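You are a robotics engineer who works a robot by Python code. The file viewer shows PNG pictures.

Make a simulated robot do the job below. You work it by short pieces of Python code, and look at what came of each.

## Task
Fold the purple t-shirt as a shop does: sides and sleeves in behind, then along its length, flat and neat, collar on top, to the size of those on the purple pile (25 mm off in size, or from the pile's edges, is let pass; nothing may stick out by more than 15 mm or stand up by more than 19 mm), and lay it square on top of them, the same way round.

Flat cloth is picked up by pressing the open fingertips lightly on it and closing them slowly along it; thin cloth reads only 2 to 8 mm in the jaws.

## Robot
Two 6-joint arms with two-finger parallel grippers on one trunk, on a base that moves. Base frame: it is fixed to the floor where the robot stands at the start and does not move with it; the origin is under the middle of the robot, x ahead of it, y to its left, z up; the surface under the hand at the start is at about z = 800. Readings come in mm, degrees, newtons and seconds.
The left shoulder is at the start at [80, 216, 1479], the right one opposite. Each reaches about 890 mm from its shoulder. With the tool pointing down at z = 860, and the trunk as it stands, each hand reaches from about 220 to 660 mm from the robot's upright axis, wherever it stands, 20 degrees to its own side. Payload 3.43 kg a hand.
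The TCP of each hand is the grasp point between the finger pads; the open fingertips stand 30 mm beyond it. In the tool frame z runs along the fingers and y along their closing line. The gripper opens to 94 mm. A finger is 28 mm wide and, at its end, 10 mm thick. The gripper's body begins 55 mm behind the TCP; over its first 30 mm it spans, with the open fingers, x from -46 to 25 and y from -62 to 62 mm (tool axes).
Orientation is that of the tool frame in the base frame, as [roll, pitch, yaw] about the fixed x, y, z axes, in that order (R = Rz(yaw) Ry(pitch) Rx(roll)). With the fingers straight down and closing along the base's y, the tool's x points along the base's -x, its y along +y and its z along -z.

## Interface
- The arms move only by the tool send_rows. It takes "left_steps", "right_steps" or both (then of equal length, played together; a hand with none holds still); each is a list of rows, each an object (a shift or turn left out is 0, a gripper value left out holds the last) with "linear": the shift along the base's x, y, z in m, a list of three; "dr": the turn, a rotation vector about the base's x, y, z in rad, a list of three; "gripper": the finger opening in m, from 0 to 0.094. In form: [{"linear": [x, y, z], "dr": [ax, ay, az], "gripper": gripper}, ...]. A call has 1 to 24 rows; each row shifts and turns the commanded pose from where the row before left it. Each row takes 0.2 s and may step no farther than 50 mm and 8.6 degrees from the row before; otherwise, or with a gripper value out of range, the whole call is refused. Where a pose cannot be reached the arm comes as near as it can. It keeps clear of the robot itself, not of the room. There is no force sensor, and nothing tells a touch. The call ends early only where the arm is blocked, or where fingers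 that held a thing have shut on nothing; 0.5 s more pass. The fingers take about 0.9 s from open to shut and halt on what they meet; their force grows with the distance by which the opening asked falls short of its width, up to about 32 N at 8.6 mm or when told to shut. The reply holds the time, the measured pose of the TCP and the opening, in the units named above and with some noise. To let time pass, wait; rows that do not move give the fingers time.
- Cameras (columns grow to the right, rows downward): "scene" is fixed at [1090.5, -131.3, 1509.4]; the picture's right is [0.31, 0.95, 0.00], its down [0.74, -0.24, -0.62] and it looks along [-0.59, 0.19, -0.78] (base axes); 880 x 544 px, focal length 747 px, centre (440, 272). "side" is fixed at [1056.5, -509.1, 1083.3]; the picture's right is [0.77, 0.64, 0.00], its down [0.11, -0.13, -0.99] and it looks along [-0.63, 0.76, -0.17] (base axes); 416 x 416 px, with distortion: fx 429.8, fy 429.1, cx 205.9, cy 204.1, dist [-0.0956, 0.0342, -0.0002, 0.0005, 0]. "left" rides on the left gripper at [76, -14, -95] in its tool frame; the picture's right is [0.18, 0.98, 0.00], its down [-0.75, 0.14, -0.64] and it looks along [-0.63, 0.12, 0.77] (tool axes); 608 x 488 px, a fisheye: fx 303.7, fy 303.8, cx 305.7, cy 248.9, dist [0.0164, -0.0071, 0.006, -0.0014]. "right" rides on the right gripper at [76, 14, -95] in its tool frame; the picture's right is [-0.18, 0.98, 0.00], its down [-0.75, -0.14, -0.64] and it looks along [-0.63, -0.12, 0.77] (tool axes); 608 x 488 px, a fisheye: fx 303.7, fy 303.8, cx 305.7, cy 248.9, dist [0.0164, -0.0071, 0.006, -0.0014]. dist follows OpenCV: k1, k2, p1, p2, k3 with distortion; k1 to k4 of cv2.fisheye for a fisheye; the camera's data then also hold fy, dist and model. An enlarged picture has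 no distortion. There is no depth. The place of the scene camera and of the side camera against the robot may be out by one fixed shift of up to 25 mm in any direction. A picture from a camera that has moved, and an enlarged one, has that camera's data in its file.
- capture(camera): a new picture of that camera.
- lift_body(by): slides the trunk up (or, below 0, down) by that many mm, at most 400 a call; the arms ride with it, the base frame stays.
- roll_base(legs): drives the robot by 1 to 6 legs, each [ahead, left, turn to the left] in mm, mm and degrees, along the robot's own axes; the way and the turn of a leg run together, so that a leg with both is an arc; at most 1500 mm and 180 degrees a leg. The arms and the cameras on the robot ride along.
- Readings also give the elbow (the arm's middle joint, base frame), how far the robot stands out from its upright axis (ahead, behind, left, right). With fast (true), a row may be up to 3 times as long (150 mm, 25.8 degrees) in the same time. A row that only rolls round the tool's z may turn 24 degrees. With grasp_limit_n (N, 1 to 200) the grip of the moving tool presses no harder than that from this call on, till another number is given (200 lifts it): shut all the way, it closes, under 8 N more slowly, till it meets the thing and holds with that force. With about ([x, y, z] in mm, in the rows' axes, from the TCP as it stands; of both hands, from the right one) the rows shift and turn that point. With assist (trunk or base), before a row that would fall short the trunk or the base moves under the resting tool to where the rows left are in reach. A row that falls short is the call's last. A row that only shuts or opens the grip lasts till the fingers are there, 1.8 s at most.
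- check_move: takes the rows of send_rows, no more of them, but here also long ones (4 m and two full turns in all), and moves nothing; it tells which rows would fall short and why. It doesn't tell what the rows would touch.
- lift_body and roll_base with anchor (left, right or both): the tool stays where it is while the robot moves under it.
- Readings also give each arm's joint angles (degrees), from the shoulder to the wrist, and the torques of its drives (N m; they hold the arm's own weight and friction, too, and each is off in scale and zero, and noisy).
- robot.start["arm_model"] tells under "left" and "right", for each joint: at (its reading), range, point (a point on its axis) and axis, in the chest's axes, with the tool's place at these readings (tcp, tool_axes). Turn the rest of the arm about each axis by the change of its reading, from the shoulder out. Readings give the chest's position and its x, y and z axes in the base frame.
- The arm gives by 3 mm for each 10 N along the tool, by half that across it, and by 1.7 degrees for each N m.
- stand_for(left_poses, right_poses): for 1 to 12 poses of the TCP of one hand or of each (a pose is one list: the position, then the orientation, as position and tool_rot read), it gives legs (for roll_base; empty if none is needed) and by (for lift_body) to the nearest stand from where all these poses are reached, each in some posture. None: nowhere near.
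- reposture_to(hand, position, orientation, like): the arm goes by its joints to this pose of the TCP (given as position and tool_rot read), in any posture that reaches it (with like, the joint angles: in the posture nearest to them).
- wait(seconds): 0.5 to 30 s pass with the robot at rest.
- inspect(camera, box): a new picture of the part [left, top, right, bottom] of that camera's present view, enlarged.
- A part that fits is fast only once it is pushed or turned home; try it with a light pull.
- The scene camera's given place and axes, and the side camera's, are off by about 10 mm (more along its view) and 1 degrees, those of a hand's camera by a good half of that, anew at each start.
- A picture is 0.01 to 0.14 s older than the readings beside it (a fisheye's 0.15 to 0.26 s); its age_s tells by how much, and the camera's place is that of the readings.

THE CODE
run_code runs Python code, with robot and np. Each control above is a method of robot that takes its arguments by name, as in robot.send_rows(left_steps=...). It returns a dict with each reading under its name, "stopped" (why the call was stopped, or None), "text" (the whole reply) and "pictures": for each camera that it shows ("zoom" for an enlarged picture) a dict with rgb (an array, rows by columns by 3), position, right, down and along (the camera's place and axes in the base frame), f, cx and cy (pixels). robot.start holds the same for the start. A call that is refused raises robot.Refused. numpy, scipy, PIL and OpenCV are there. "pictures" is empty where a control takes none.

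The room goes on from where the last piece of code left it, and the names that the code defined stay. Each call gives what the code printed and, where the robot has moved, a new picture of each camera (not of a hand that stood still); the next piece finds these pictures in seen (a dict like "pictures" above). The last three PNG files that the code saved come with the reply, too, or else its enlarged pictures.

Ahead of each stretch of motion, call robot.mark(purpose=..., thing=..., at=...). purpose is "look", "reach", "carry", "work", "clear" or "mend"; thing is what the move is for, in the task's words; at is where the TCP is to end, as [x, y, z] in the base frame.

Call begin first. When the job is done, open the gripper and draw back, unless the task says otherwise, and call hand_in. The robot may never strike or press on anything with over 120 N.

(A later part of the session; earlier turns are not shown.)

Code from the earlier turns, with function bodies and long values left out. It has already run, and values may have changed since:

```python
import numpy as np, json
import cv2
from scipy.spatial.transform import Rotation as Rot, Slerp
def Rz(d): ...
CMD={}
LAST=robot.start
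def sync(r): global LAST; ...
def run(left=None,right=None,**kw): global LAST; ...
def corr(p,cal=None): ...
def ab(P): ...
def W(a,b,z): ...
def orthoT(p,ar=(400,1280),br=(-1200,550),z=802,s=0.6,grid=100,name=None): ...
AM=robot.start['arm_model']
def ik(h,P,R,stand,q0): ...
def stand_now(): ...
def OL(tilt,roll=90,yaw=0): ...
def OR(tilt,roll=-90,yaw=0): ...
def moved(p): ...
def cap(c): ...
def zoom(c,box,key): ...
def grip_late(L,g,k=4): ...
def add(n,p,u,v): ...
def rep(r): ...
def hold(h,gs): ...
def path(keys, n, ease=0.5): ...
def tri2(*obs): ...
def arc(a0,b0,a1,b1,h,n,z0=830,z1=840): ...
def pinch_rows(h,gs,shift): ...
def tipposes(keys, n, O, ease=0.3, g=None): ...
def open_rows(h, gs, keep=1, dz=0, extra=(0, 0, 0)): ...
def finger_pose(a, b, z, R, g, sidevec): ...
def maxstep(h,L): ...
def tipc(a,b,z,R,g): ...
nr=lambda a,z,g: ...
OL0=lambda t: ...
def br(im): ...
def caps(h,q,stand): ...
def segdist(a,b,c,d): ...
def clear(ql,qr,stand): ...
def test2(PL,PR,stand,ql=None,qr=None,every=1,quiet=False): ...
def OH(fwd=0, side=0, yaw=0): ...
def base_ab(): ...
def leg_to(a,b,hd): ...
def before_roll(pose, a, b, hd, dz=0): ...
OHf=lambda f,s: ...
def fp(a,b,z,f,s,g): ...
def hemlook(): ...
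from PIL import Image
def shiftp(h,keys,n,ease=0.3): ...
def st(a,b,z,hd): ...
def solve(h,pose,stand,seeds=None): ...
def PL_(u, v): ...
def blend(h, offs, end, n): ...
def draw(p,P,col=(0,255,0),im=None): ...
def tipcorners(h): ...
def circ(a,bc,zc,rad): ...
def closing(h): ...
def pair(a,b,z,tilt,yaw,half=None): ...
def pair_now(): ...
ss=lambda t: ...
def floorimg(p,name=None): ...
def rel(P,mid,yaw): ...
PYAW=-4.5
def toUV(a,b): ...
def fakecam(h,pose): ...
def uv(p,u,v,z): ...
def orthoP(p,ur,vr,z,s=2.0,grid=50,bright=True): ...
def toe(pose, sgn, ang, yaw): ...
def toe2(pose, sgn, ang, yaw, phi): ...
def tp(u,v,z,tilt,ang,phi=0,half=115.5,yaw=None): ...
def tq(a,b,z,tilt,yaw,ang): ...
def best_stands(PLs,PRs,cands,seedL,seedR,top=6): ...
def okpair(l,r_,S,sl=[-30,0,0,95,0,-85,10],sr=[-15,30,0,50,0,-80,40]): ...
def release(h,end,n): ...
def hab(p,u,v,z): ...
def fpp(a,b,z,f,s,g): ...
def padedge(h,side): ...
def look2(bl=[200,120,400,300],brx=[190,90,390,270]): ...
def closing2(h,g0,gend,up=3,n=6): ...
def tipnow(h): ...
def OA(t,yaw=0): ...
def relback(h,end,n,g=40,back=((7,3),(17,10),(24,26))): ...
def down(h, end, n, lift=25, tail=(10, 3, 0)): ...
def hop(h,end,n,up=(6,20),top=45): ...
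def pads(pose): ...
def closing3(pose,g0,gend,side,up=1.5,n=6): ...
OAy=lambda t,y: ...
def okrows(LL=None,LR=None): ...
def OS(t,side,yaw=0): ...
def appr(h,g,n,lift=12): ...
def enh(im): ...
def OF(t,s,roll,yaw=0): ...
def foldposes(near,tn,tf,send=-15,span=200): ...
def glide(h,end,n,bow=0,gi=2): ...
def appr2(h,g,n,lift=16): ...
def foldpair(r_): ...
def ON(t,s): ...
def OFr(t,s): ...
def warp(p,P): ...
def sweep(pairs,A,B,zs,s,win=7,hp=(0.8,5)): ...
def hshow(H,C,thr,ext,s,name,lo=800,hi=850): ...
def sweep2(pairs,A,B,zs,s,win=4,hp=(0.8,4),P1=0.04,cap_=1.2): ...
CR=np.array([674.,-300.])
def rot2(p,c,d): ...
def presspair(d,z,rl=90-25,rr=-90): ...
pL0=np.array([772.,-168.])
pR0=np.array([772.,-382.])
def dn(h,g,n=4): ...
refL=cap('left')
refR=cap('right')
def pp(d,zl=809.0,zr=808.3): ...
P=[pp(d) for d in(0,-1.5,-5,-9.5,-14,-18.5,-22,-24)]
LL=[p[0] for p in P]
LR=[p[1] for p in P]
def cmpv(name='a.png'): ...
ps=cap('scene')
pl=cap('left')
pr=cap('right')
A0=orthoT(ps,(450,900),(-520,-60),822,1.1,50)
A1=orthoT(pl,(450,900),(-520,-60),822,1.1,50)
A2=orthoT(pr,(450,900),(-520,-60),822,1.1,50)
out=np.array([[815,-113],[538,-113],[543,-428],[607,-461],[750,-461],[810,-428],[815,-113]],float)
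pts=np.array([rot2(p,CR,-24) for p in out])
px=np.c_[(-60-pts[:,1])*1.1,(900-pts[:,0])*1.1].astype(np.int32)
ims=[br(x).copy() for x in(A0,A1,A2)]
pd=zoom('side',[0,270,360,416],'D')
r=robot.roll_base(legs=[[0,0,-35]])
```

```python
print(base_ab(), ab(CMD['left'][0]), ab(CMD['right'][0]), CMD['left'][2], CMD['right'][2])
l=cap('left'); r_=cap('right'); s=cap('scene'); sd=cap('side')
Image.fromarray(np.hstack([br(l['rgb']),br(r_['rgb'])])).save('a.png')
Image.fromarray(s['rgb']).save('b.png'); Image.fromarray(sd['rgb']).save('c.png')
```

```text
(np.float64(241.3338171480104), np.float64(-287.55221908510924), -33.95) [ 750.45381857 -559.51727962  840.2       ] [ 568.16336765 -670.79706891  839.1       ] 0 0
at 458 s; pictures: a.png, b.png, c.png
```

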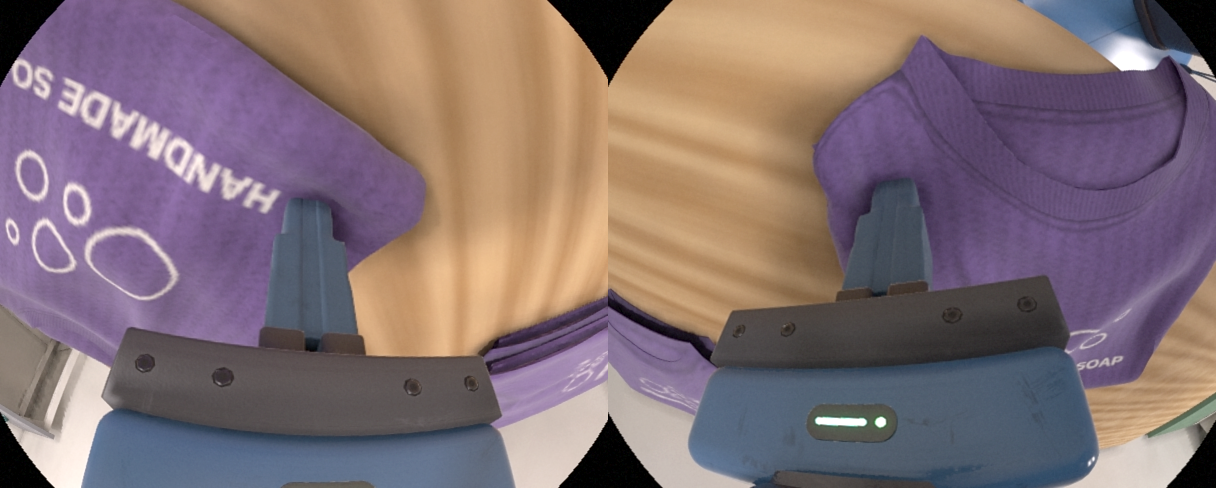

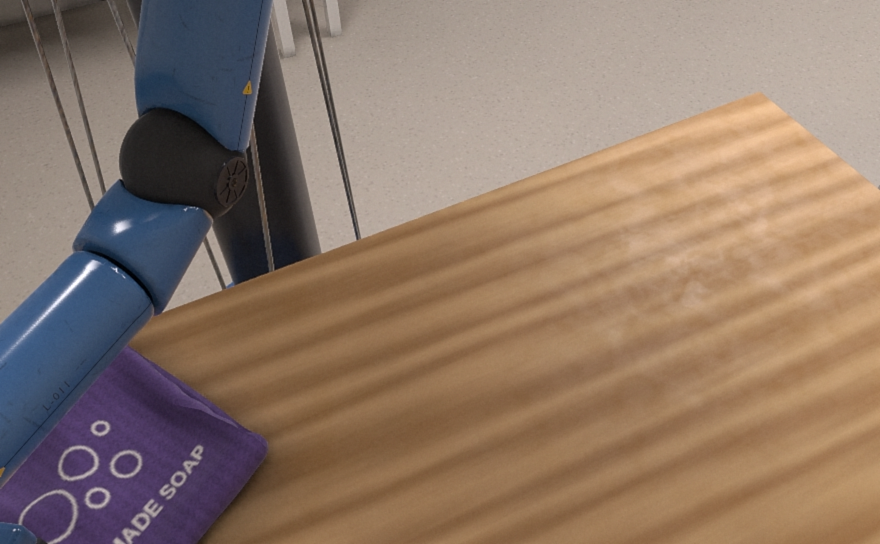

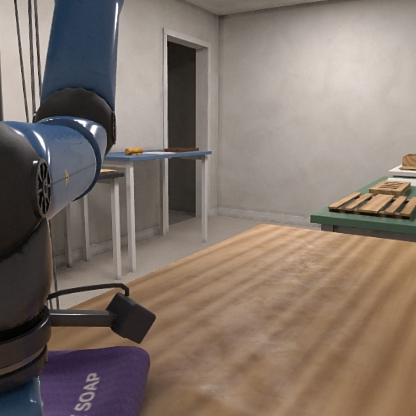

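```python
pl0=ab(CMD['left'][0]); pr0=ab(CMD['right'][0]); Rl0=CMD['left'][1]; Rr0=CMD['right'][1]
psi0=np.degrees(np.arctan2(*(pl0-pr0)[1::-1])); print(psi0)
d0=np.array([np.cos(np.radians(31)),np.sin(np.radians(31))]); n0=np.array([-d0[1],d0[0]])
fold0=pl0[:2]+97*n0+55*d0; col0=pr0[:2]+97*n0-80*d0; print(fold0,col0,toUV(*fold0),toUV(*col0))
def slidepath(n,sl,turn=-35.5,piv=np.array([473.,-622]),ov=0.25):
    L=[];R=[]
    ev=np.array(PL_(0,-1))-np.array(PL_(0,0))
    for i in range(1,n+1):
        t=i/n
        tr=np.clip(t/0.55,0,1); tr=tr*tr*(3-2*tr)*0.6+0.4*tr
        ts=np.clip((t-0.42)/0.58,0,1); ts=ts*ts*(3-2*ts)*0.7+0.3*ts
        for X,p,Q in((L,pl0,Rl0),(R,pr0,Rr0)):
            q=rot2(p[:2],piv,turn*tr)+ev*sl*ts
            X.append((W(q[0],q[1],p[2]),Rz(turn*tr)@Q,None))
    return L,R
f1=rot2(fold0,np.array([473.,-622]),-35.5); c1=rot2(col0,np.array([473.,-622]),-35.5); print(toUV(*f1),toUV(*c1))
SL=toUV(*f1)[1]
L,R=slidepath(12,SL)
for c in [(262,-818,1379,-7.5),(255,-780,1379,-7.5),(255,-740,1379,-7.5),(255,-700,1379,-15),(255,-740,1379,-15)]:
    print(c); o,_,_=test2([CMD['left']]+L,[CMD['right']]+R,st(*c),every=4)
```

```text
31.40211189136599
[ 747.63932684 -448.04495733] [ 449.63129033 -628.85488673] [-85.13924921 452.67052633] [-368.04244284  249.03653253]
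[-20.27827856 265.36263994] [-368.84502077  263.86376625]
(262, -818, 1379, -7.5)
[ 750. -560.  840.] [ 568. -671.  839.] err 0.0 0.0 [  16.    5.   96.    0. -101. -132.] [-63.  15.  82.  -0. -98.  24.] clear (-22, 30, 83)
[ 753. -671.  840.] [ 542. -704.  839.] err 0.0 0.0 [  -1.    5.   96.    0. -101. -138.] [ -63.    9.   91.    0. -100.   47.] clear (-43, 31, 83)
[ 727. -838.  840.] [ 514. -823.  839.] err 0.0 0.0 [ -24.   10.   89.    0.  -99. -127.] [ -55.   -9.  111.    0. -102.   52.] clear (-8, 51, 83)
[ 714. -997.  840.] [ 501. -982.  839.] err 0.0 0.0 [ -40.   27.   65.    0.  -92. -111.] [-25. -25. 123.  -0. -98.  22.] clear (41, 91, 83)
(255, -780, 1379, -7.5)
[ 750. -560.  840.] [ 568. -671.  839.] err 0.0 0.0 [  10.    5.   96.    0. -101. -126.] [-59.  11.  88.  -0. -99.  20.] clear (-4, 41, 83)
[ 753. -671.  840.] [ 542. -704.  839.] err 0.0 0.0 [  -6.    7.   93.    0. -100. -133.] [ -59.    4.   97.    0. -101.   43.] clear (-25, 40, 83)
[ 727. -838.  840.] [ 514. -823.  839.] err 0.0 0.0 [ -28.   15.   83.    0.  -98. -124.] [ -49.  -12.  114.    0. -102.   45.] clear (4, 65, 83)
[ 714. -997.  840.] [ 501. -982.  839.] err 0.0 0.0 [ -42.   34.   53.    0.  -87. -109.] [-14. -25. 124.  -0. -98.  11.] clear (48, 90, 83)
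(255, -740, 1379, -7.5)
[ 750. -560.  840.] [ 568. -671.  839.] err 0.0 0.0 [   4.    5.   96.    0. -101. -120.] [ -56.    6.   94.   -0. -101.   17.] clear (15, 49, 83)
[ 753. -671.  840.] [ 542. -704.  839.] err 0.0 0.0 [ -11.    9.   91.    0. -100. -127.] [ -55.   -1.  102.   -0. -102.   39.] clear (-8, 50, 83)
[ 727. -838.  840.] [ 514. -823.  839.] err 0.0 0.0 [ -32.   19.   77.    0.  -96. -120.] [ -42.  -16.  117.   -0. -101.   38.] clear (17, 76, 83)
[ 714. -997.  840.] [ 501. -982.  839.] err 0.0 0.0 [ -45.   43.   37.    0.  -80. -107.] [ -3. -26. 124.  -0. -98.  -1.] clear (57, 80, 83)
(255, -700, 1379, -15)
[ 750. -560.  840.] [ 568. -671.  839.] err 0.0 0.0 [   8.    2.  100.    0. -101. -116.] [ -57.    5.   95.   -0. -101.   10.] clear (27, 48, 83)
[ 753. -671.  840.] [ 542. -704.  839.] err 0.0 0.0 [  -8.    7.   94.    0. -100. -123.] [ -55.   -1.  103.   -0. -102.   31.] clear (7, 50, 83)
[ 727. -838.  840.] [ 514. -823.  839.] err 0.0 0.0 [ -29.   18.   78.    0.  -96. -115.] [ -39.  -15.  116.   -0. -101.   28.] clear (29, 80, 83)
[ 714. -997.  840.] [ 501. -982.  839.] err 0.0 0.0 [ -41.   44.   34.    0.  -78. -103.] [  -2.  -20.  120.   -0. -100.   -9.] clear (66, 80, 83)
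(255, -740, 1379, -15)
[ 750. -560.  840.] [ 568. -671.  839.] err 0.0 0.0 [  14.    1.  101.    0. -101. -123.] [ -61.   10.   90.   -0. -100.   14.] clear (8, 38, 83)
[ 753. -671.  840.] [ 542. -704.  839.] err 0.0 0.0 [  -3.    4.   97.    0. -101. -128.] [ -60.    3.   98.   -0. -101.   36.] clear (-11, 39, 83)
[ 727. -838.  840.] [ 514. -823.  839.] err 0.0 0.0 [ -25.   14.   84.    0.  -98. -119.] [ -47.  -12.  113.   -0. -102.   36.] clear (18, 68, 83)
[ 714. -997.  840.] [ 501. -982.  839.] err 0.0 0.0 [ -39.   35.   52.    0.  -86. -106.] [ -12.  -21.  120.   -0. -100.    1.] clear (57, 90, 83)
at 458 s; pictures: none, as the robot has not moved
```

```python
L,R=slidepath(12,0)
for c in [(262,-553,1379,-7.5),(262,-600,1379,-7.5),(262,-553,1379,-15),(262,-500,1379,-7.5)]:
    print(c); o,_,_=test2([CMD['left']]+L[:8],[CMD['right']]+R[:8],st(*c),every=4)
print(leg_to(262,-553,-7.5))
```

```text
(262, -553, 1379, -7.5)
[ 750. -560.  840.] [ 568. -671.  839.] err 0.0 0.0 [-21.  13.  86.   0. -99. -95.] [ -30.  -12.  114.   -0. -102.   -9.] clear (77, 88, 83)
[ 753. -671.  840.] [ 542. -704.  839.] err 0.0 0.0 [ -32.   24.   70.    0.  -93. -106.] [ -25.  -18.  119.   -0. -100.    9.] clear (53, 91, 83)
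[ 735. -732.  840.] [ 522. -717.  839.] err 0.0 0.0 [ -39.   30.   60.    0.  -90. -113.] [-24. -22. 121.  -0. -99.  20.] clear (37, 91, 83)
(262, -600, 1379, -7.5)
[ 750. -560.  840.] [ 568. -671.  839.] err 0.0 0.0 [ -16.    9.   91.    0. -100. -101.] [ -39.   -9.  111.   -0. -102.   -0.] clear (66, 80, 83)
[ 753. -671.  840.] [ 542. -704.  839.] err 0.0 0.0 [ -28.   19.   77.    0.  -96. -111.] [ -35.  -15.  116.   -0. -101.   19.] clear (41, 84, 83)
[ 735. -732.  840.] [ 522. -717.  839.] err 0.0 0.0 [ -35.   23.   71.    0.  -94. -117.] [ -35.  -19.  119.   -0. -100.   31.] clear (25, 85, 83)
(262, -553, 1379, -15)
[ 750. -560.  840.] [ 568. -671.  839.] err 0.0 0.0 [ -14.    8.   93.    0. -100.  -95.] [ -36.   -8.  110.   -0. -102.  -10.] clear (77, 82, 83)
[ 753. -671.  840.] [ 542. -704.  839.] err 0.0 0.0 [ -25.   19.   78.    0.  -96. -106.] [ -32.  -13.  115.   -0. -101.    8.] clear (54, 87, 83)
[ 735. -732.  840.] [ 522. -717.  839.] err 0.0 0.0 [ -32.   24.   70.    0.  -93. -112.] [ -30.  -17.  118.   -0. -101.   19.] clear (38, 88, 83)
(262, -500, 1379, -7.5)
[ 750. -560.  840.] [ 568. -671.  839.] err 0.0 0.0 [-27.  17.  80.   0. -97. -89.] [ -19.  -15.  116.   -0. -101.  -20.] clear (87, 91, 83)
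[ 753. -671.  840.] [ 542. -704.  839.] err 0.0 0.0 [ -37.   31.   58.    0.  -89. -102.] [ -13.  -20.  120.   -0. -100.   -4.] clear (64, 90, 83)
[ 735. -732.  840.] [ 522. -717.  839.] err 0.0 0.0 [ -42.   39.   43.    0.  -83. -109.] [-10. -23. 122.  -0. -99.   6.] clear (50, 88, 83)
[114.3, -243.1, 26.45]
at 458 s; pictures: none, as the robot has not moved
```

```python
robot.mark(purpose='carry',thing='purple t-shirt',at=W(735,-732,840).round().tolist())
r=robot.roll_base(legs=[leg_to(260,-553,-7.5)],anchor='both'); print(r['stopped']); sync(r); rep(r); print(base_ab(), r['left_tool_rot'], r['right_tool_rot'])
cmpv()
```

```text
None
left [ 750.8 -559.5  840.9] cmd [ 750.8 -559.5  840.9] w 0.0 tq [-1.51, 15.83, 0.82, 9.08, 0.01, 0.01, 0.19]
right [ 568.4 -670.9  839.9] cmd [ 568.4 -670.9  839.9] w 0.0 tq [-0.32, 4.95, -1.2, 5.77, 0.12, -0.15, 0.05]
stopped None t 463.4 chest [ 258.  -549.3 1379.3]
(np.float64(257.4908645417379), np.float64(-547.1283347419949), -7.55) [179.7, 0.1, 65.5] [-180.0, 0.2, -139.5]
at 464 s; pictures: scene, side, a.png
```

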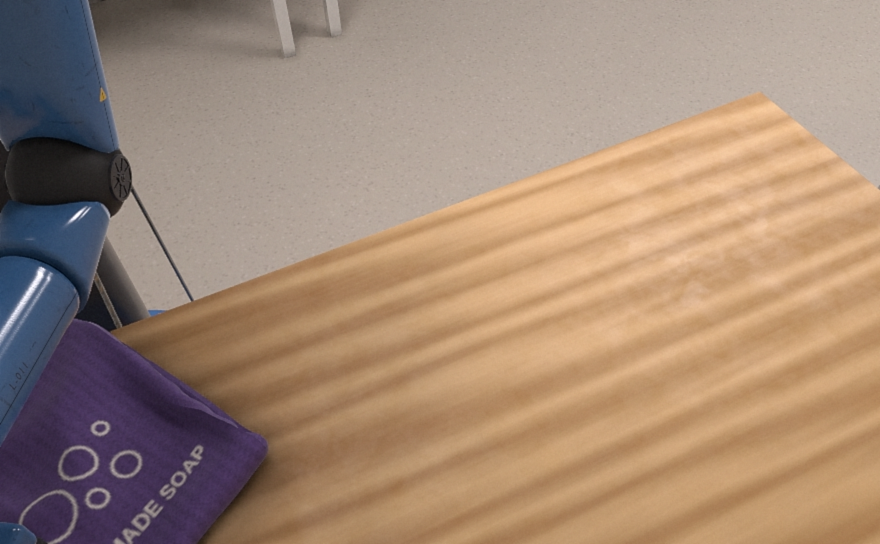

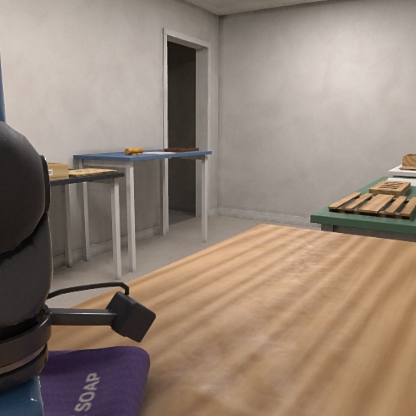

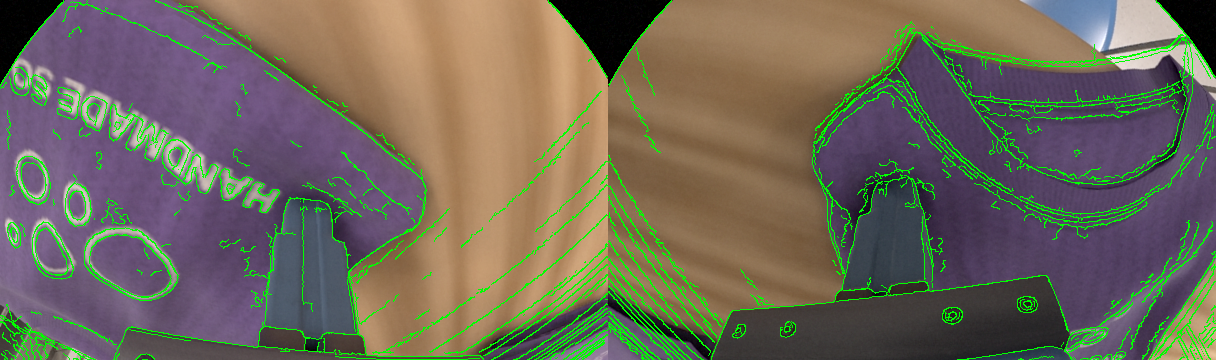

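```python
pl0=ab(CMD['left'][0]); pr0=ab(CMD['right'][0]); Rl0=CMD['left'][1]; Rr0=CMD['right'][1]
piv=np.array([473.,-622]); L=[];R=[]
n=13
for i in range(0,n+1):
    t=i/n; tr=0.35*t+0.65*t*t*(3-2*t)
    for X,p,Q,z in((L,pl0,Rl0,839.2),(R,pr0,Rr0,838.4)):
        q=rot2(p[:2],piv,-35.5*tr); X.append((W(q[0],q[1],z),Rz(-35.5*tr)@Q,None))
if okrows(L,R):
    r=run(L,R); rep(r); cmpv()
```

```text
left (np.float64(18.0), np.float64(3.6))
right (np.float64(6.8), np.float64(3.6))
every row is in reach
left [ 735.5 -732.4  839.9] cmd [ 735.4 -732.4  839.2] w 0.0 tq [-1.89, 21.75, 0.97, 8.82, 0.1, 0.17, 0.11]
right [ 522.5 -717.3  839.2] cmd [ 522.3 -717.3  838.4] w 0.0 tq [-0.26, 1.21, -1.24, 5.42, 0.11, -0.28, 0.12]
stopped None t 467.2 chest [ 258.  -549.6 1379.3]
at 468 s; pictures: scene, right, left, side, a.png
```

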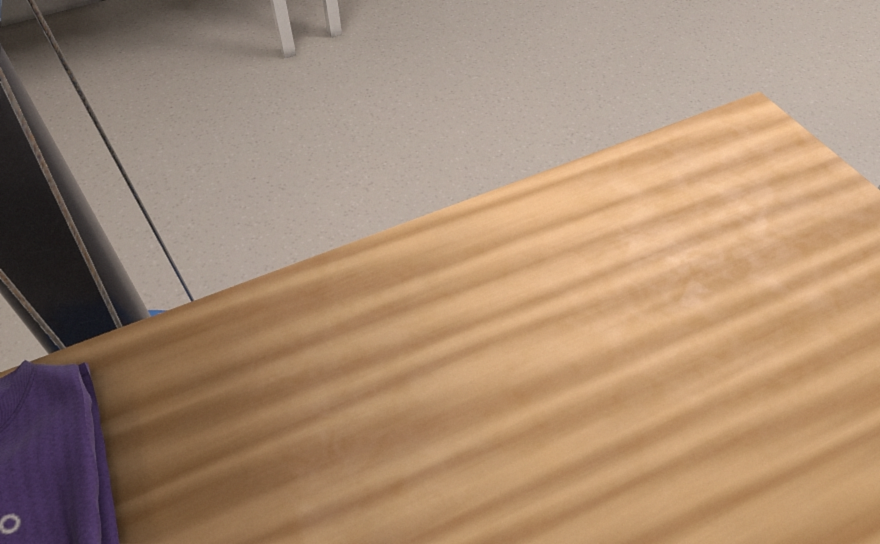

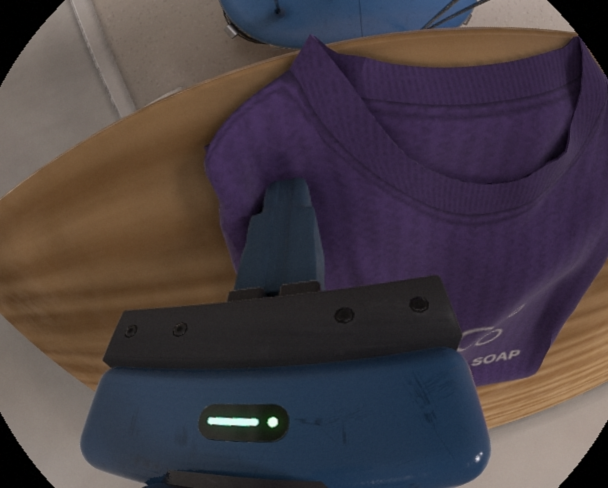

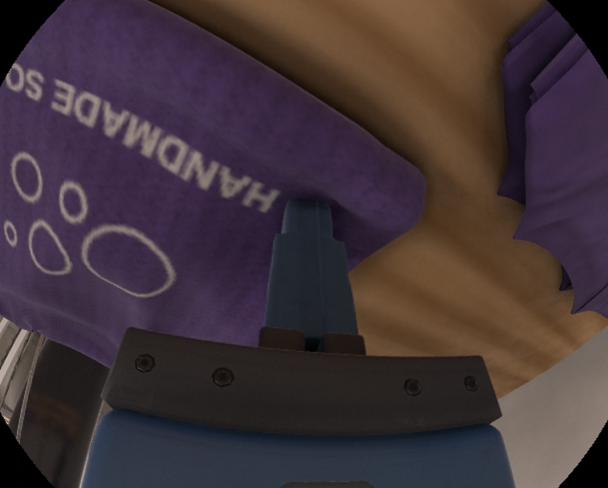

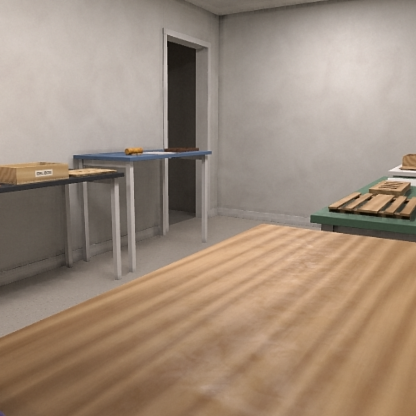

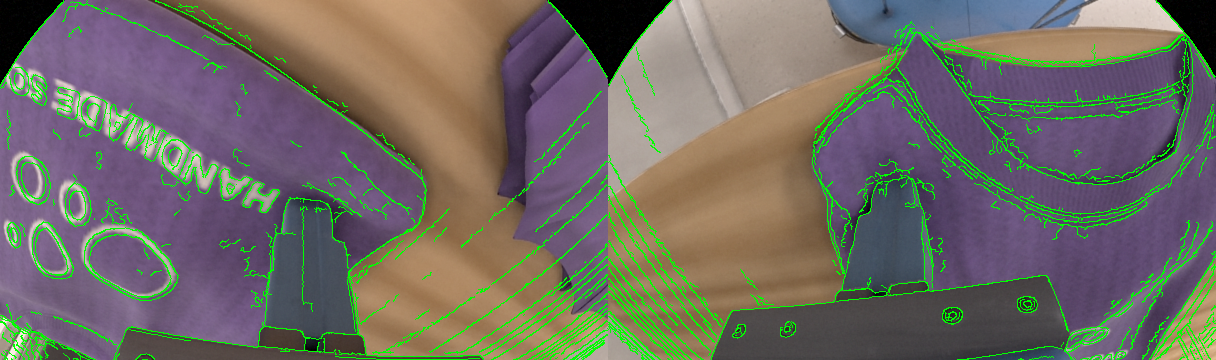

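```python
l=cap('left'); r_=cap('right'); s=cap('scene')
a1=orthoP(l,(-400,120),(-120,440),818,1.5); a2=orthoP(r_,(-400,120),(-120,440),815,1.5)
Image.fromarray(np.hstack([a1,a2])).save('a.png')
a3=orthoP(s,(-400,120),(100,500),818,1.5); Image.fromarray(a3).save('b.png')
print('tips',uv(l,513,238,816),uv(l,572,314,816),uv(l,498,194,803),uv(l,559,290,803))
print('fold',[uv(l,*p,818) for p in [(426,185),(410,163),(340,113),(250,58),(160,4)]])
print('collar',uv(r_,312,37,808),uv(r_,580,38,808),'shoulder',uv(r_,206,150,815))
```

```text
tips [-11.0, 70.0] [-8.0, -82.0] [-2.0, 91.0] [-7.0, -49.0]
fold [[-24.0, 140.0], [-21.0, 153.0], [-23.0, 189.0], [-24.0, 228.0], [-22.0, 268.0]]
collar [-367.0, 190.0] [-370.0, 333.0] shoulder [-327.0, 133.0]
at 472 s; pictures: a.png, b.png
```

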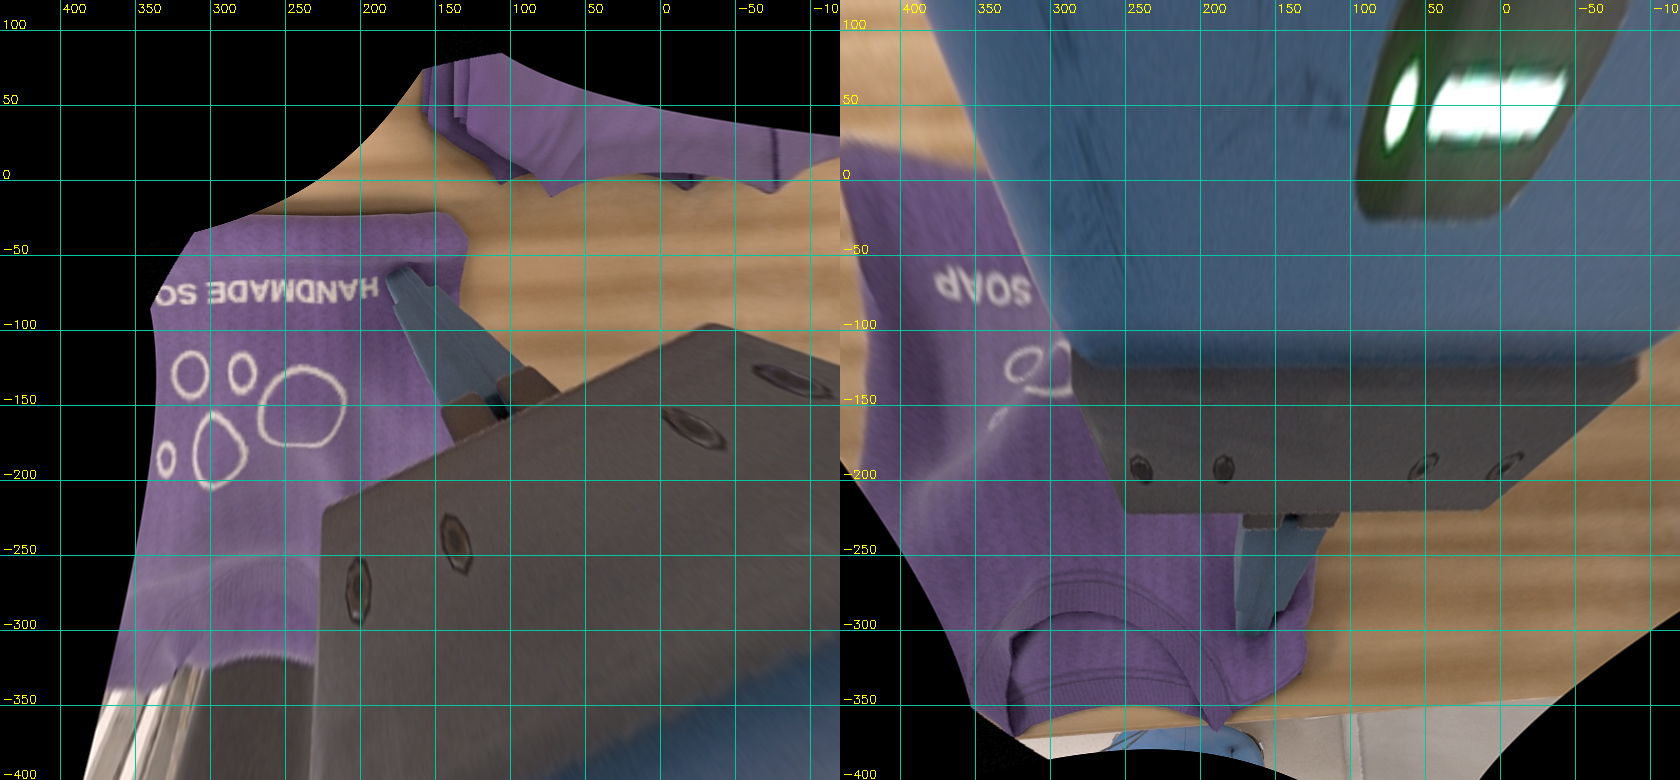

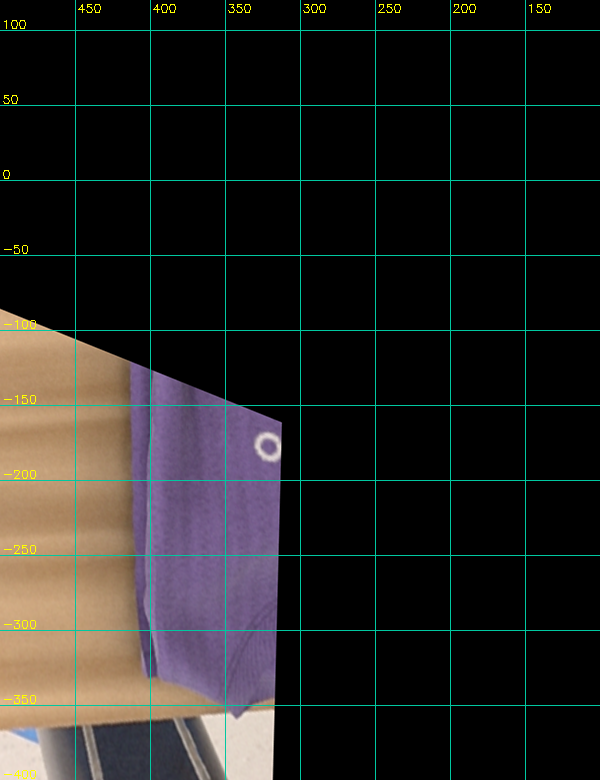

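```python
ba=np.array(base_ab()); ev=np.array(PL_(0,-1))-np.array(PL_(0,0)); tgt=ba[:2]+ev*267
robot.mark(purpose='carry',thing='purple t-shirt',at=(CMD['left'][0]+W(*(ev*264),0)-W(0,0,0)).round().tolist())
leg=leg_to(tgt[0],tgt[1],ba[2]); print(leg)
r=robot.roll_base(legs=[leg]); print(r['stopped']); sync(r); rep(r); print(base_ab())
cmpv('b.png')
l=cap('left'); r_=cap('right')
a1=orthoP(l,(-400,120),(-220,220),818,1.5); a2=orthoP(r_,(-400,120),(-220,220),815,1.5)
Image.fromarray(np.hstack([a1,a2])).save('a.png')
```

```text
[14.2, -266.6, -0.0]
None
left [ 717.8 -990.5  840.2] cmd [ 717.8 -990.5  840.2] w 0.0 tq [-0.37, 20.81, 0.96, 8.87, -0.17, -0.05, 0.04]
right [ 504.3 -975.2  839.2] cmd [ 504.3 -975.2  839.2] w 0.0 tq [-0.99, 2.49, -1.33, 5.47, 0.28, -0.06, 0.12]
stopped None t 474.8 chest [ 240.1 -806.4 1379.3]
(np.float64(241.83408463853547), np.float64(-812.7823112660865), -7.449999999999999)
at 475 s; pictures: scene, right, left, side, b.png, a.png
```

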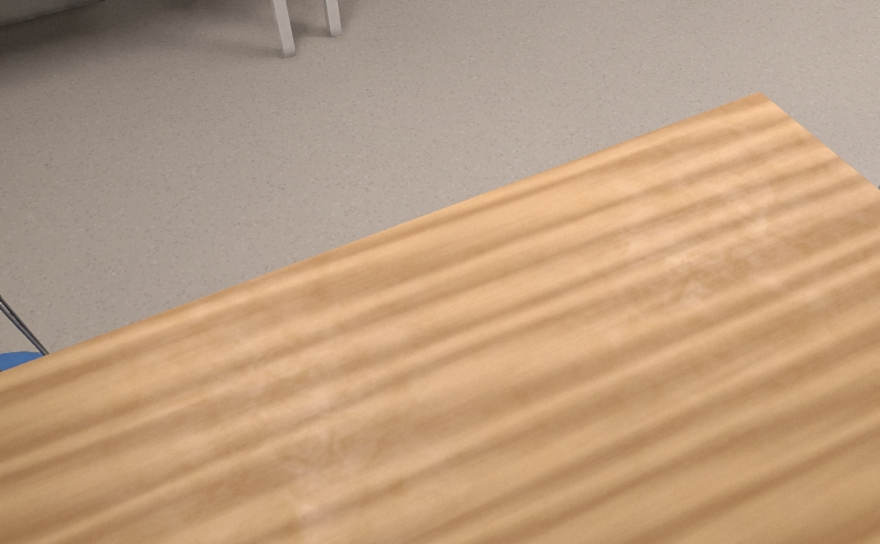

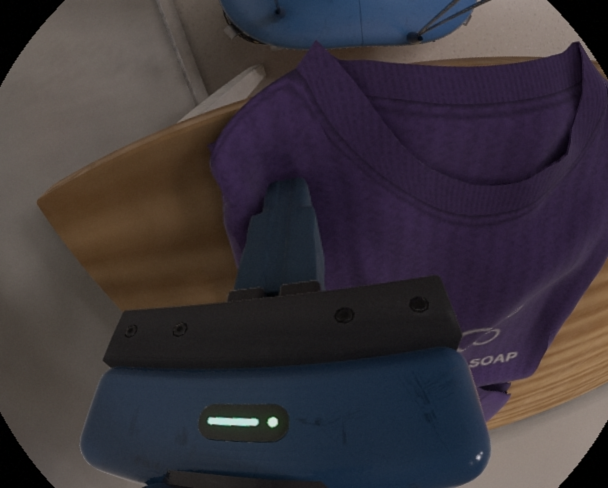

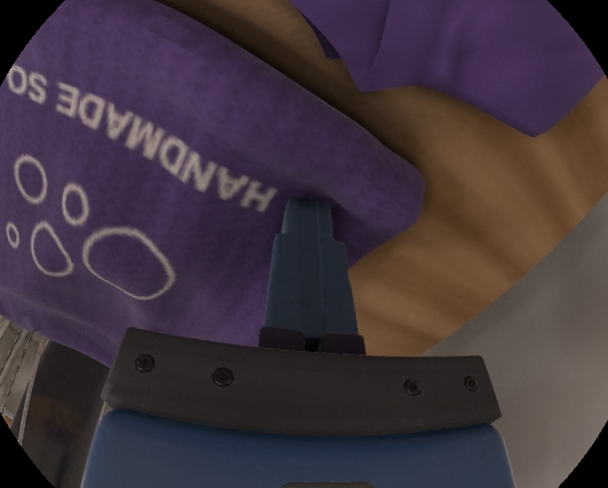

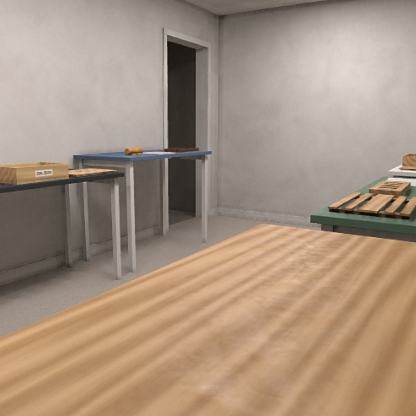

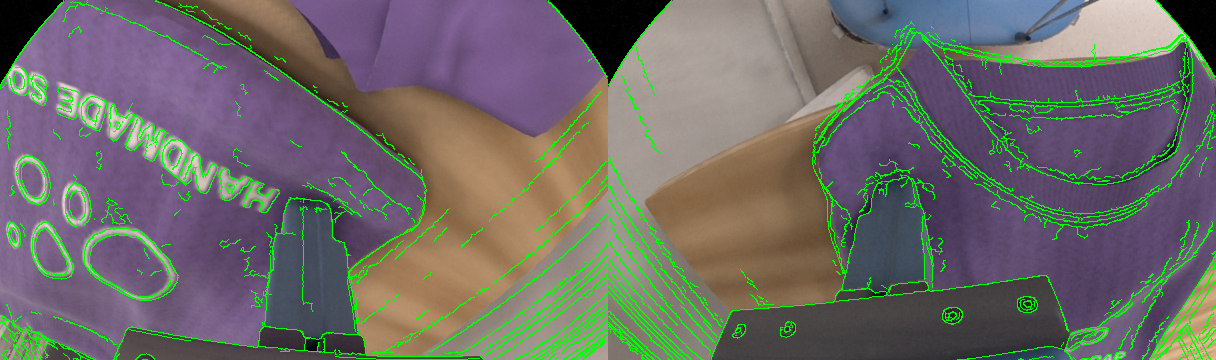

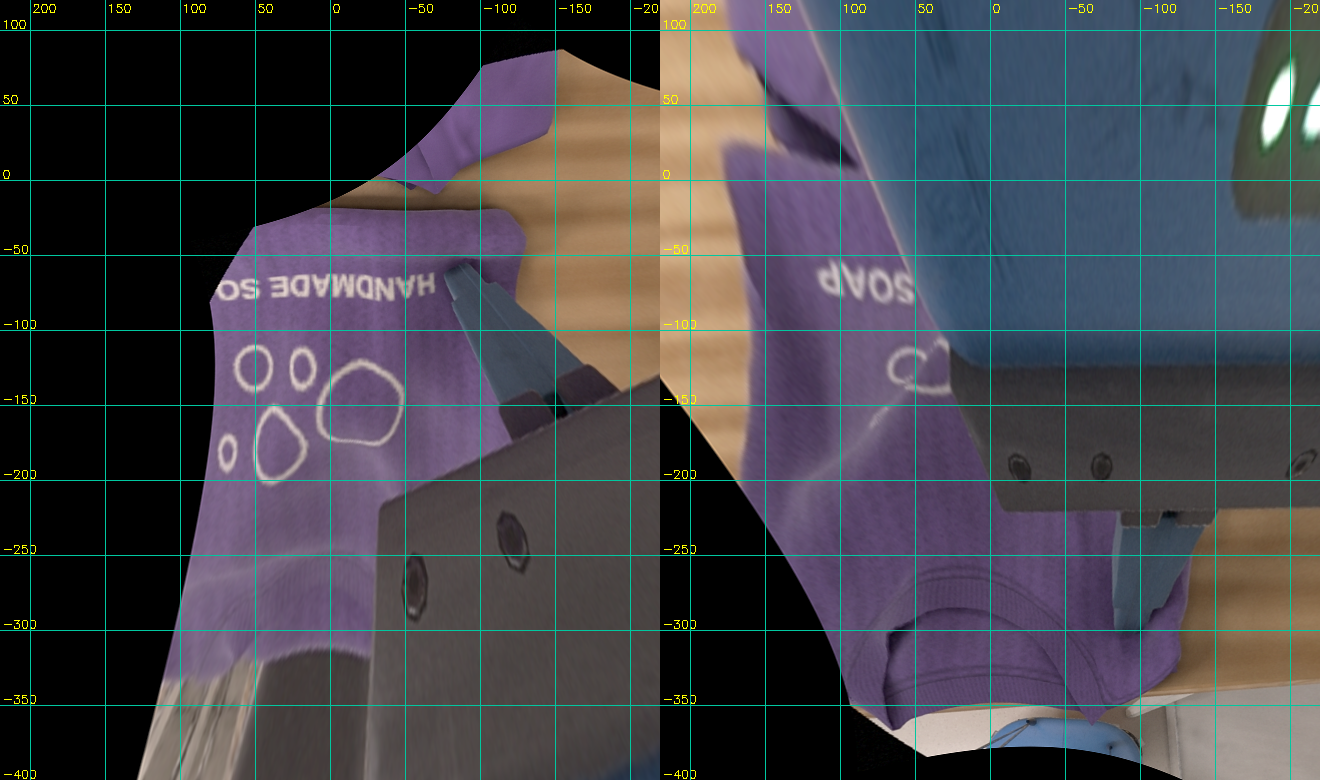

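```python
def OLp(t): return OL(t,90,PYAW)
def ORp(t): return OR(t,-90,PYAW)
def PP(u,z,t,vl=102,vr=-92,g=None):
    return tipc(*PL_(u,vl),z,OLp(t),g), tipc(*PL_(u,vr),z,ORp(t),g)
print(Rot.from_matrix(OLp(0)).as_euler('xyz',degrees=True),Rot.from_matrix(ORp(0)).as_euler('xyz',degrees=True),LAST['left_tool_rot'],LAST['right_tool_rot'],LAST['left_joint angles'],LAST['right_joint angles'])
keys=[(-25,850,-12),(-45,812,-12),(-20,860,-5),(40,885,5),(100,885,12),(150,882,16),(200,878,20),(260,872,25),(322,858,30)]
PLs=[PP(*k)[0] for k in keys]; PRs=[PP(*k)[1] for k in keys]
ql0=np.array(LAST['left_joint angles']); ql0[6]=-130; qr0=np.array(LAST['right_joint angles']); qr0[6]=-60
for ch in (1379,1260,1200,1140):
    print(ch); test2(PLs,PRs,st(270,-818,ch,-7.5),ql0,qr0)
print(AM['left']['range'])
```

```text
[180.     0.    94.35] [180.     0.   -85.65] [179.6, 0.2, 29.8] [180.0, 0.1, -174.9] [-38.8, 31.0, 0.0, 57.9, 0.3, -88.7, -112.9] [-22.0, -21.8, 0.0, 121.1, 0.1, -99.2, 18.5]
1379
[ 786. -803.  879.] [ 771. -996.  879.] err 0.0 0.0 [ -15.   22.   78.    4. -112.  -70.] [ -12.   23.   77.    2. -112.  -80.] clear (86, 159, 113)
[ 766. -801.  841.] [ 751. -995.  841.] err 0.0 0.0 [ -16.   19.   77.    4. -107.  -70.] [ -13.   19.   76.    2. -107.  -80.] clear (86, 145, 75)
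[ 788. -803.  890.] [ 772. -996.  890.] err 0.0 0.0 [ -16.   19.   86.    2. -110.  -70.] [ -13.   19.   85.    1. -110.  -80.] clear (86, 145, 130)
[ 842. -807.  915.] [  827. -1001.   915.] err 0.0 0.0 [ -16.   22.   85.   -2. -103.  -72.] [ -13.   23.   84.   -1. -102.  -81.] clear (86, 159, 155)
[ 898. -812.  914.] [  883. -1005.   914.] err 0.0 0.0 [-15.  27.  77.  -4. -92. -73.] [-12.  28.  75.  -2. -92. -81.] clear (86, 181, 148)
[ 946. -815.  911.] [  931. -1009.   911.] err 0.0 0.0 [-13.  33.  65.  -5. -83. -74.] [-11.  34.  63.  -2. -82. -82.] clear (86, 205, 141)
[ 994. -819.  906.] [  979. -1013.   906.] err 0.0 0.0 [-12.  41.  51.  -6. -72. -74.] [-11.  42.  47.  -3. -70. -82.] clear (86, 234, 132)
[1052. -824.  899.] [ 1036. -1017.   899.] err 3.3 9.5 [-11.  59.  12.  -8. -47. -71.] [-10.  59.  12.  -4. -45. -80.] clear (89, 290, 119)
[1111. -828.  884.] [ 1096. -1022.   884.] err 46.1 53.7 [-10.  57.  12. -10. -35. -71.] [-10.  57.  12.  -5. -34. -80.] clear (112, 291, 109)
1260
[ 786. -803.  879.] [ 771. -996.  879.] err 63.0 64.0 [ -15.   20.   97.    5. -115.  -69.] [ -12.   21.   96.    3. -115.  -79.] clear (102, 153, 73)
[ 766. -801.  841.] [ 751. -995.  841.] err 45.5 46.9 [ -16.   17.   97.    5. -115.  -68.] [ -13.   18.   96.    3. -115.  -79.] clear (99, 140, 56)
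[ 788. -803.  890.] [ 772. -996.  890.] err 51.0 51.1 [ -16.   19.  103.    2. -115.  -69.] [ -13.   19.  102.    1. -115.  -79.] clear (101, 145, 69)
[ 842. -807.  915.] [  827. -1001.   915.] err 23.6 21.7 [ -16.   26.   99.   -2. -115.  -72.] [ -13.   27.   97.   -1. -115.  -81.] clear (90, 174, 92)
[ 898. -812.  914.] [  883. -1005.   914.] err 0.0 0.0 [ -15.   33.   89.   -4. -111.  -74.] [ -12.   34.   88.   -2. -110.  -82.] clear (86, 201, 116)
[ 946. -815.  911.] [  931. -1009.   911.] err 0.0 0.0 [ -13.   37.   80.   -5. -102.  -75.] [ -11.   38.   78.   -2. -101.  -82.] clear (86, 220, 135)
[ 994. -819.  906.] [  979. -1013.   906.] err 0.0 0.0 [-12.  43.  69.  -5. -92. -76.] [-11.  44.  66.  -3. -90. -83.] clear (86, 241, 132)
[1052. -824.  899.] [ 1036. -1017.   899.] err 0.0 0.0 [-11.  50.  51.  -6. -77. -75.] [-10.  53.  47.  -3. -75. -82.] clear (86, 269, 119)
[1111. -828.  884.] [ 1096. -1022.   884.] err 7.7 15.0 [-10.  67.  12.  -9. -49. -73.] [-10.  67.  12.  -4. -48. -81.] clear (92, 312, 98)
1200
[ 786. -803.  879.] [ 771. -996.  879.] err 96.4 97.7 [ -15.   20.  106.    6. -115.  -68.] [ -12.   20.  105.    3. -115.  -79.] clear (106, 152, 12)
[ 766. -801.  841.] [ 751. -995.  841.] err 80.0 81.6 [ -16.   16.  106.    6. -115.  -67.] [ -13.   16.  105.    3. -115.  -78.] clear (106, 137, 2)
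[ 788. -803.  890.] [ 772. -996.  890.] err 83.5 83.7 [ -16.   19.  111.    3. -115.  -69.] [ -13.   19.  110.    1. -115.  -79.] clear (107, 145, 9)
[ 842. -807.  915.] [  827. -1001.   915.] err 54.9 53.0 [ -16.   28.  105.   -2. -115.  -73.] [ -13.   29.  103.   -1. -115.  -81.] clear (97, 178, 36)
[ 898. -812.  914.] [  883. -1005.   914.] err 15.2 11.6 [ -15.   36.   93.   -4. -115.  -75.] [ -12.   37.   92.   -2. -115.  -82.] clear (87, 213, 70)
[ 946. -815.  911.] [  931. -1009.   911.] err 0.0 0.0 [ -13.   42.   84.   -5. -110.  -76.] [ -11.   43.   82.   -2. -109.  -83.] clear (86, 235, 94)
[ 994. -819.  906.] [  979. -1013.   906.] err 0.0 0.0 [ -12.   46.   73.   -5. -100.  -76.] [-11.  47.  71.  -3. -98. -83.] clear (86, 252, 116)
[1052. -824.  899.] [ 1036. -1017.   899.] err 0.0 0.0 [-11.  53.  57.  -6. -86. -76.] [-10.  55.  54.  -3. -83. -83.] clear (86, 275, 119)
[1111. -828.  884.] [ 1096. -1022.   884.] err 0.0 2.9 [-11.  66.  27.  -8. -63. -75.] [-10.  72.  12.  -4. -55. -82.] clear (87, 308, 97)
1140
[ 786. -803.  879.] [ 771. -996.  879.] err 127.7 129.2 [ -14.   21.  113.    8. -115.  -66.] [ -12.   21.  112.    4. -115.  -78.] clear (106, 156, -46)
[ 766. -801.  841.] [ 751. -995.  841.] err 112.2 114.1 [ -16.   16.  114.    7. -115.  -66.] [ -12.   16.  114.    4. -115.  -78.] clear (109, 137, -58)
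[ 788. -803.  890.] [ 772. -996.  890.] err 114.3 114.5 [ -16.   20.  117.    3. -115.  -69.] [ -13.   21.  117.    2. -115.  -79.] clear (108, 150, -47)
[ 842. -807.  915.] [  827. -1001.   915.] err 84.3 82.4 [ -16.   30.  109.   -3. -115.  -73.] [ -13.   31.  108.   -1. -115.  -81.] clear (101, 186, -15)
[ 898. -812.  914.] [  883. -1005.   914.] err 43.8 40.2 [ -15.   39.   97.   -5. -115.  -75.] [ -12.   40.   95.   -2. -115.  -83.] clear (89, 222, 22)
[ 946. -815.  911.] [  931. -1009.   911.] err 8.3 3.2 [ -13.   46.   86.   -5. -115.  -76.] [ -11.   48.   84.   -3. -115.  -83.] clear (86, 250, 57)
[ 994. -819.  906.] [  979. -1013.   906.] err 0.0 0.0 [ -12.   51.   75.   -5. -107.  -77.] [ -11.   52.   73.   -3. -105.  -83.] clear (86, 267, 80)
[1052. -824.  899.] [ 1036. -1017.   899.] err 0.0 0.0 [-11.  57.  61.  -6. -93. -77.] [-10.  58.  57.  -3. -91. -83.] clear (86, 285, 112)
[1111. -828.  884.] [ 1096. -1022.   884.] err 0.0 0.0 [-11.  66.  37.  -7. -74. -76.] [-10.  70.  28.  -4. -68. -83.] clear (86, 310, 97)
[[-107.0, 107.0], [-66.0, 124.0], [0.0, 0.0], [2.0, 147.0], [-164.0, 164.0], [-115.0, 115.0], [-172.0, 172.0]]
at 475 s; pictures: none, as the robot has not moved
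```

```python
SB=(271,-818,-7.5)
hl,hr=PP(-36,862,-8,104,-90,g=52)
hl=before_roll(hl,*SB); hr=before_roll(hr,*SB)
def lift_glide(h,end,n,up=40,gi=4):
    p,R,g=CMD[h]; rv=Rot.from_matrix(end[1]@R.T).as_rotvec(); out=[]
    for i in range(1,n+1):
        t=i/n; s=np.clip((i-1.3)/(n-1.3),0,1); e=0.3*s+0.7*(3*s*s-2*s**3); er=0.9*s+0.1*(3*s*s-2*s**3)
        zf=1-(1-min(1,i/4.5))**2
        q=p+(end[0]-p)*e; q[2]=p[2]+(end[0][2]-p[2])*zf
        out.append((q,Rot.from_rotvec(rv*er).as_matrix()@R,end[2] if i==gi else None))
    return out
L=lift_glide('left',hl,14); R=lift_glide('right',hr,14)
o,_,_=test2(L,R,stand_now(),every=3); print(np.min(o,0))
robot.mark(purpose='reach',thing='purple t-shirt',at=PP(-45,812,-12)[0][0].round().tolist())
if okrows(L,R) and np.min(o,0)[1]>15:
    r=run(L,R); rep(r); pA={h:cap(h) for h in('left','right')}
    r=robot.roll_base(legs=[leg_to(*SB)]); print(r['stopped']); sync(r); rep(r); print(base_ab())
```

```text
[ 718. -991.  861.] [ 504. -975.  860.] err 0.0 0.0 [ -39.   31.   62.    0.  -93. -113.] [ -22.  -21.  125.   -0. -103.   18.] clear (37, 91, 104)
[ 722. -962.  891.] [ 537. -977.  891.] err 0.0 0.0 [ -36.   28.   72.    1. -101. -102.] [ -19.  -15.  125.    1. -112.   -3.] clear (33, 92, 134)
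[ 729. -906.  892.] [ 601. -981.  892.] err 0.0 0.0 [ -30.   24.   78.    1. -106.  -92.] [ -15.   -3.  115.    3. -114.  -27.] clear (32, 93, 133)
[ 737. -845.  892.] [ 671. -984.  892.] err 0.0 0.0 [ -24.   20.   84.    2. -110.  -83.] [ -13.    8.  101.    3. -114.  -51.] clear (48, 118, 131)
[ 743. -801.  892.] [ 721. -987.  892.] err 0.0 0.0 [ -18.   19.   86.    3. -112.  -73.] [ -12.   17.   89.    2. -113.  -73.] clear (80, 141, 130)
[ 744. -794.  892.] [ 729. -988.  892.] err 0.0 0.0 [ -17.   19.   86.    3. -113.  -69.] [ -12.   19.   86.    1. -113.  -80.] clear (86, 143, 129)
[  0.  31.  90. 104.]
left (np.float64(21.0), np.float64(5.4))
right (np.float64(23.9), np.float64(7.4))
every row is in reach
left [ 744.3 -795.4  891. ] cmd [ 744.3 -794.2  891.7] w 51.7 tq [-0.56, 18.41, 0.59, 9.23, 0.0, -0.25, 0.18]
right [ 729.6 -989.1  891.8] cmd [ 729.2 -987.6  891.7] w 52.1 tq [-0.11, 14.97, -1.24, 6.55, 0.06, -0.29, 0.06]
stopped None t 478.0 chest [ 240.3 -808.7 1379.3]
None
left [ 775.6 -801.6  890.7] cmd [ 775.6 -801.6  890.7] w 51.7 tq [-1.34, 18.5, 1.17, 8.87, -0.04, -0.25, 0.11]
right [ 760.2 -995.1  890.8] cmd [ 760.2 -995.1  890.8] w 52.1 tq [-0.4, 15.22, -1.2, 6.13, 0.17, -0.32, 0.08]
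stopped None t 479.5 chest [ 271.8 -814.  1379.3]
(np.float64(270.5243622097876), np.float64(-814.4157043248783), -7.1499999999999995)
at 480 s; pictures: scene, right, left, side
```

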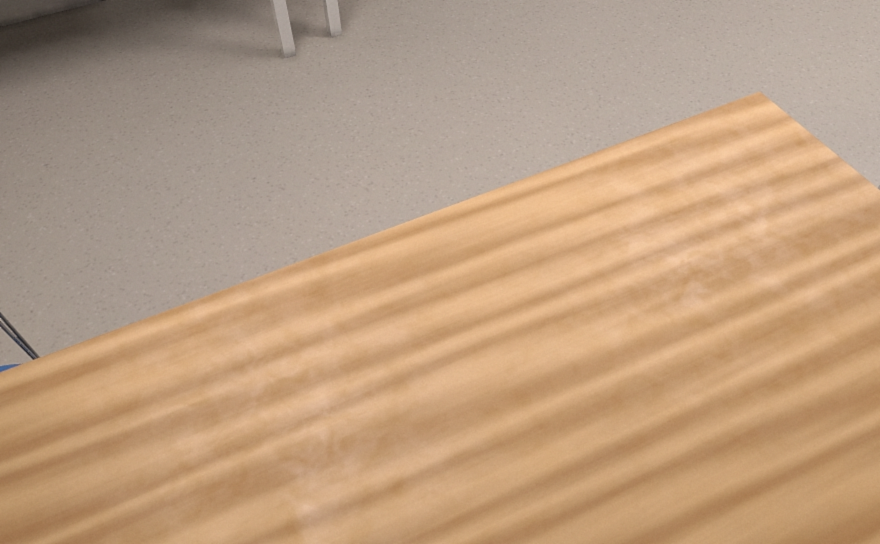

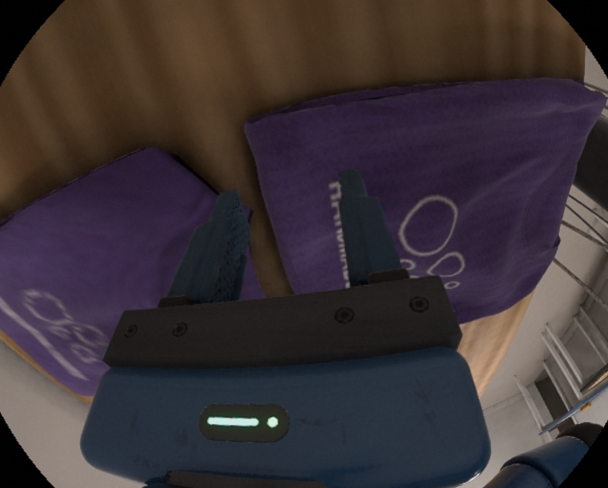

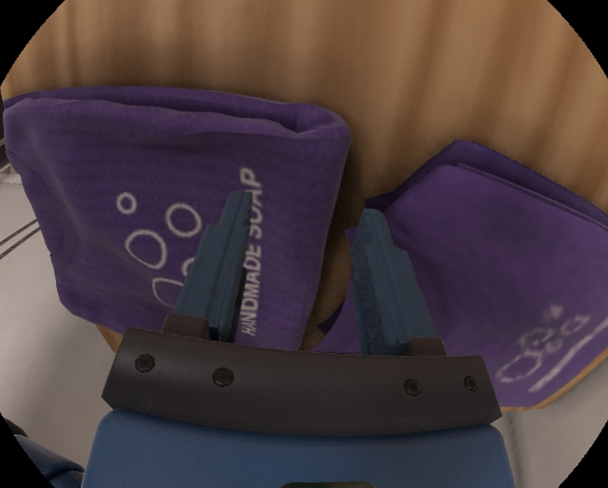

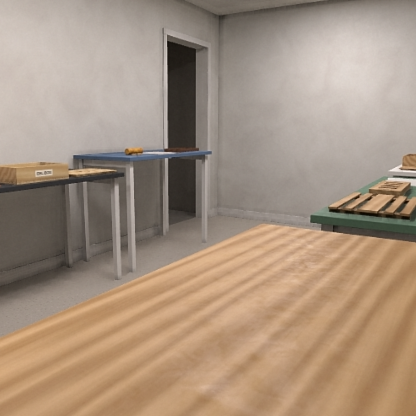

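```python
r=robot.wait(seconds=0.5) if False else None
pB={h:cap(h) for h in('left','right')}
a1=orthoP(pB['left'],(-380,200),(-200,220),820,1.6); a2=orthoP(pB['right'],(-380,200),(-200,220),820,1.6)
Image.fromarray(np.hstack([a1,a2])).save('a.png')
zl=zoom('left',(200,60,500,300),'zl'); zr=zoom('right',(110,70,410,310),'zr')
Image.fromarray(np.hstack([br(zl['rgb']),br(zr['rgb'])])).save('b.png'); print(zl['rgb'].shape)
for h in('left','right'): print(h,toUV(*ab(corr(pB[h])['position'])[:2]).round(),ab(corr(pB[h])['position'])[2].round())
```

```text
(608, 608, 3)
left [-31. 185.] 982.0
right [ -37. -172.] 1000.0
at 480 s; pictures: a.png, b.png
```

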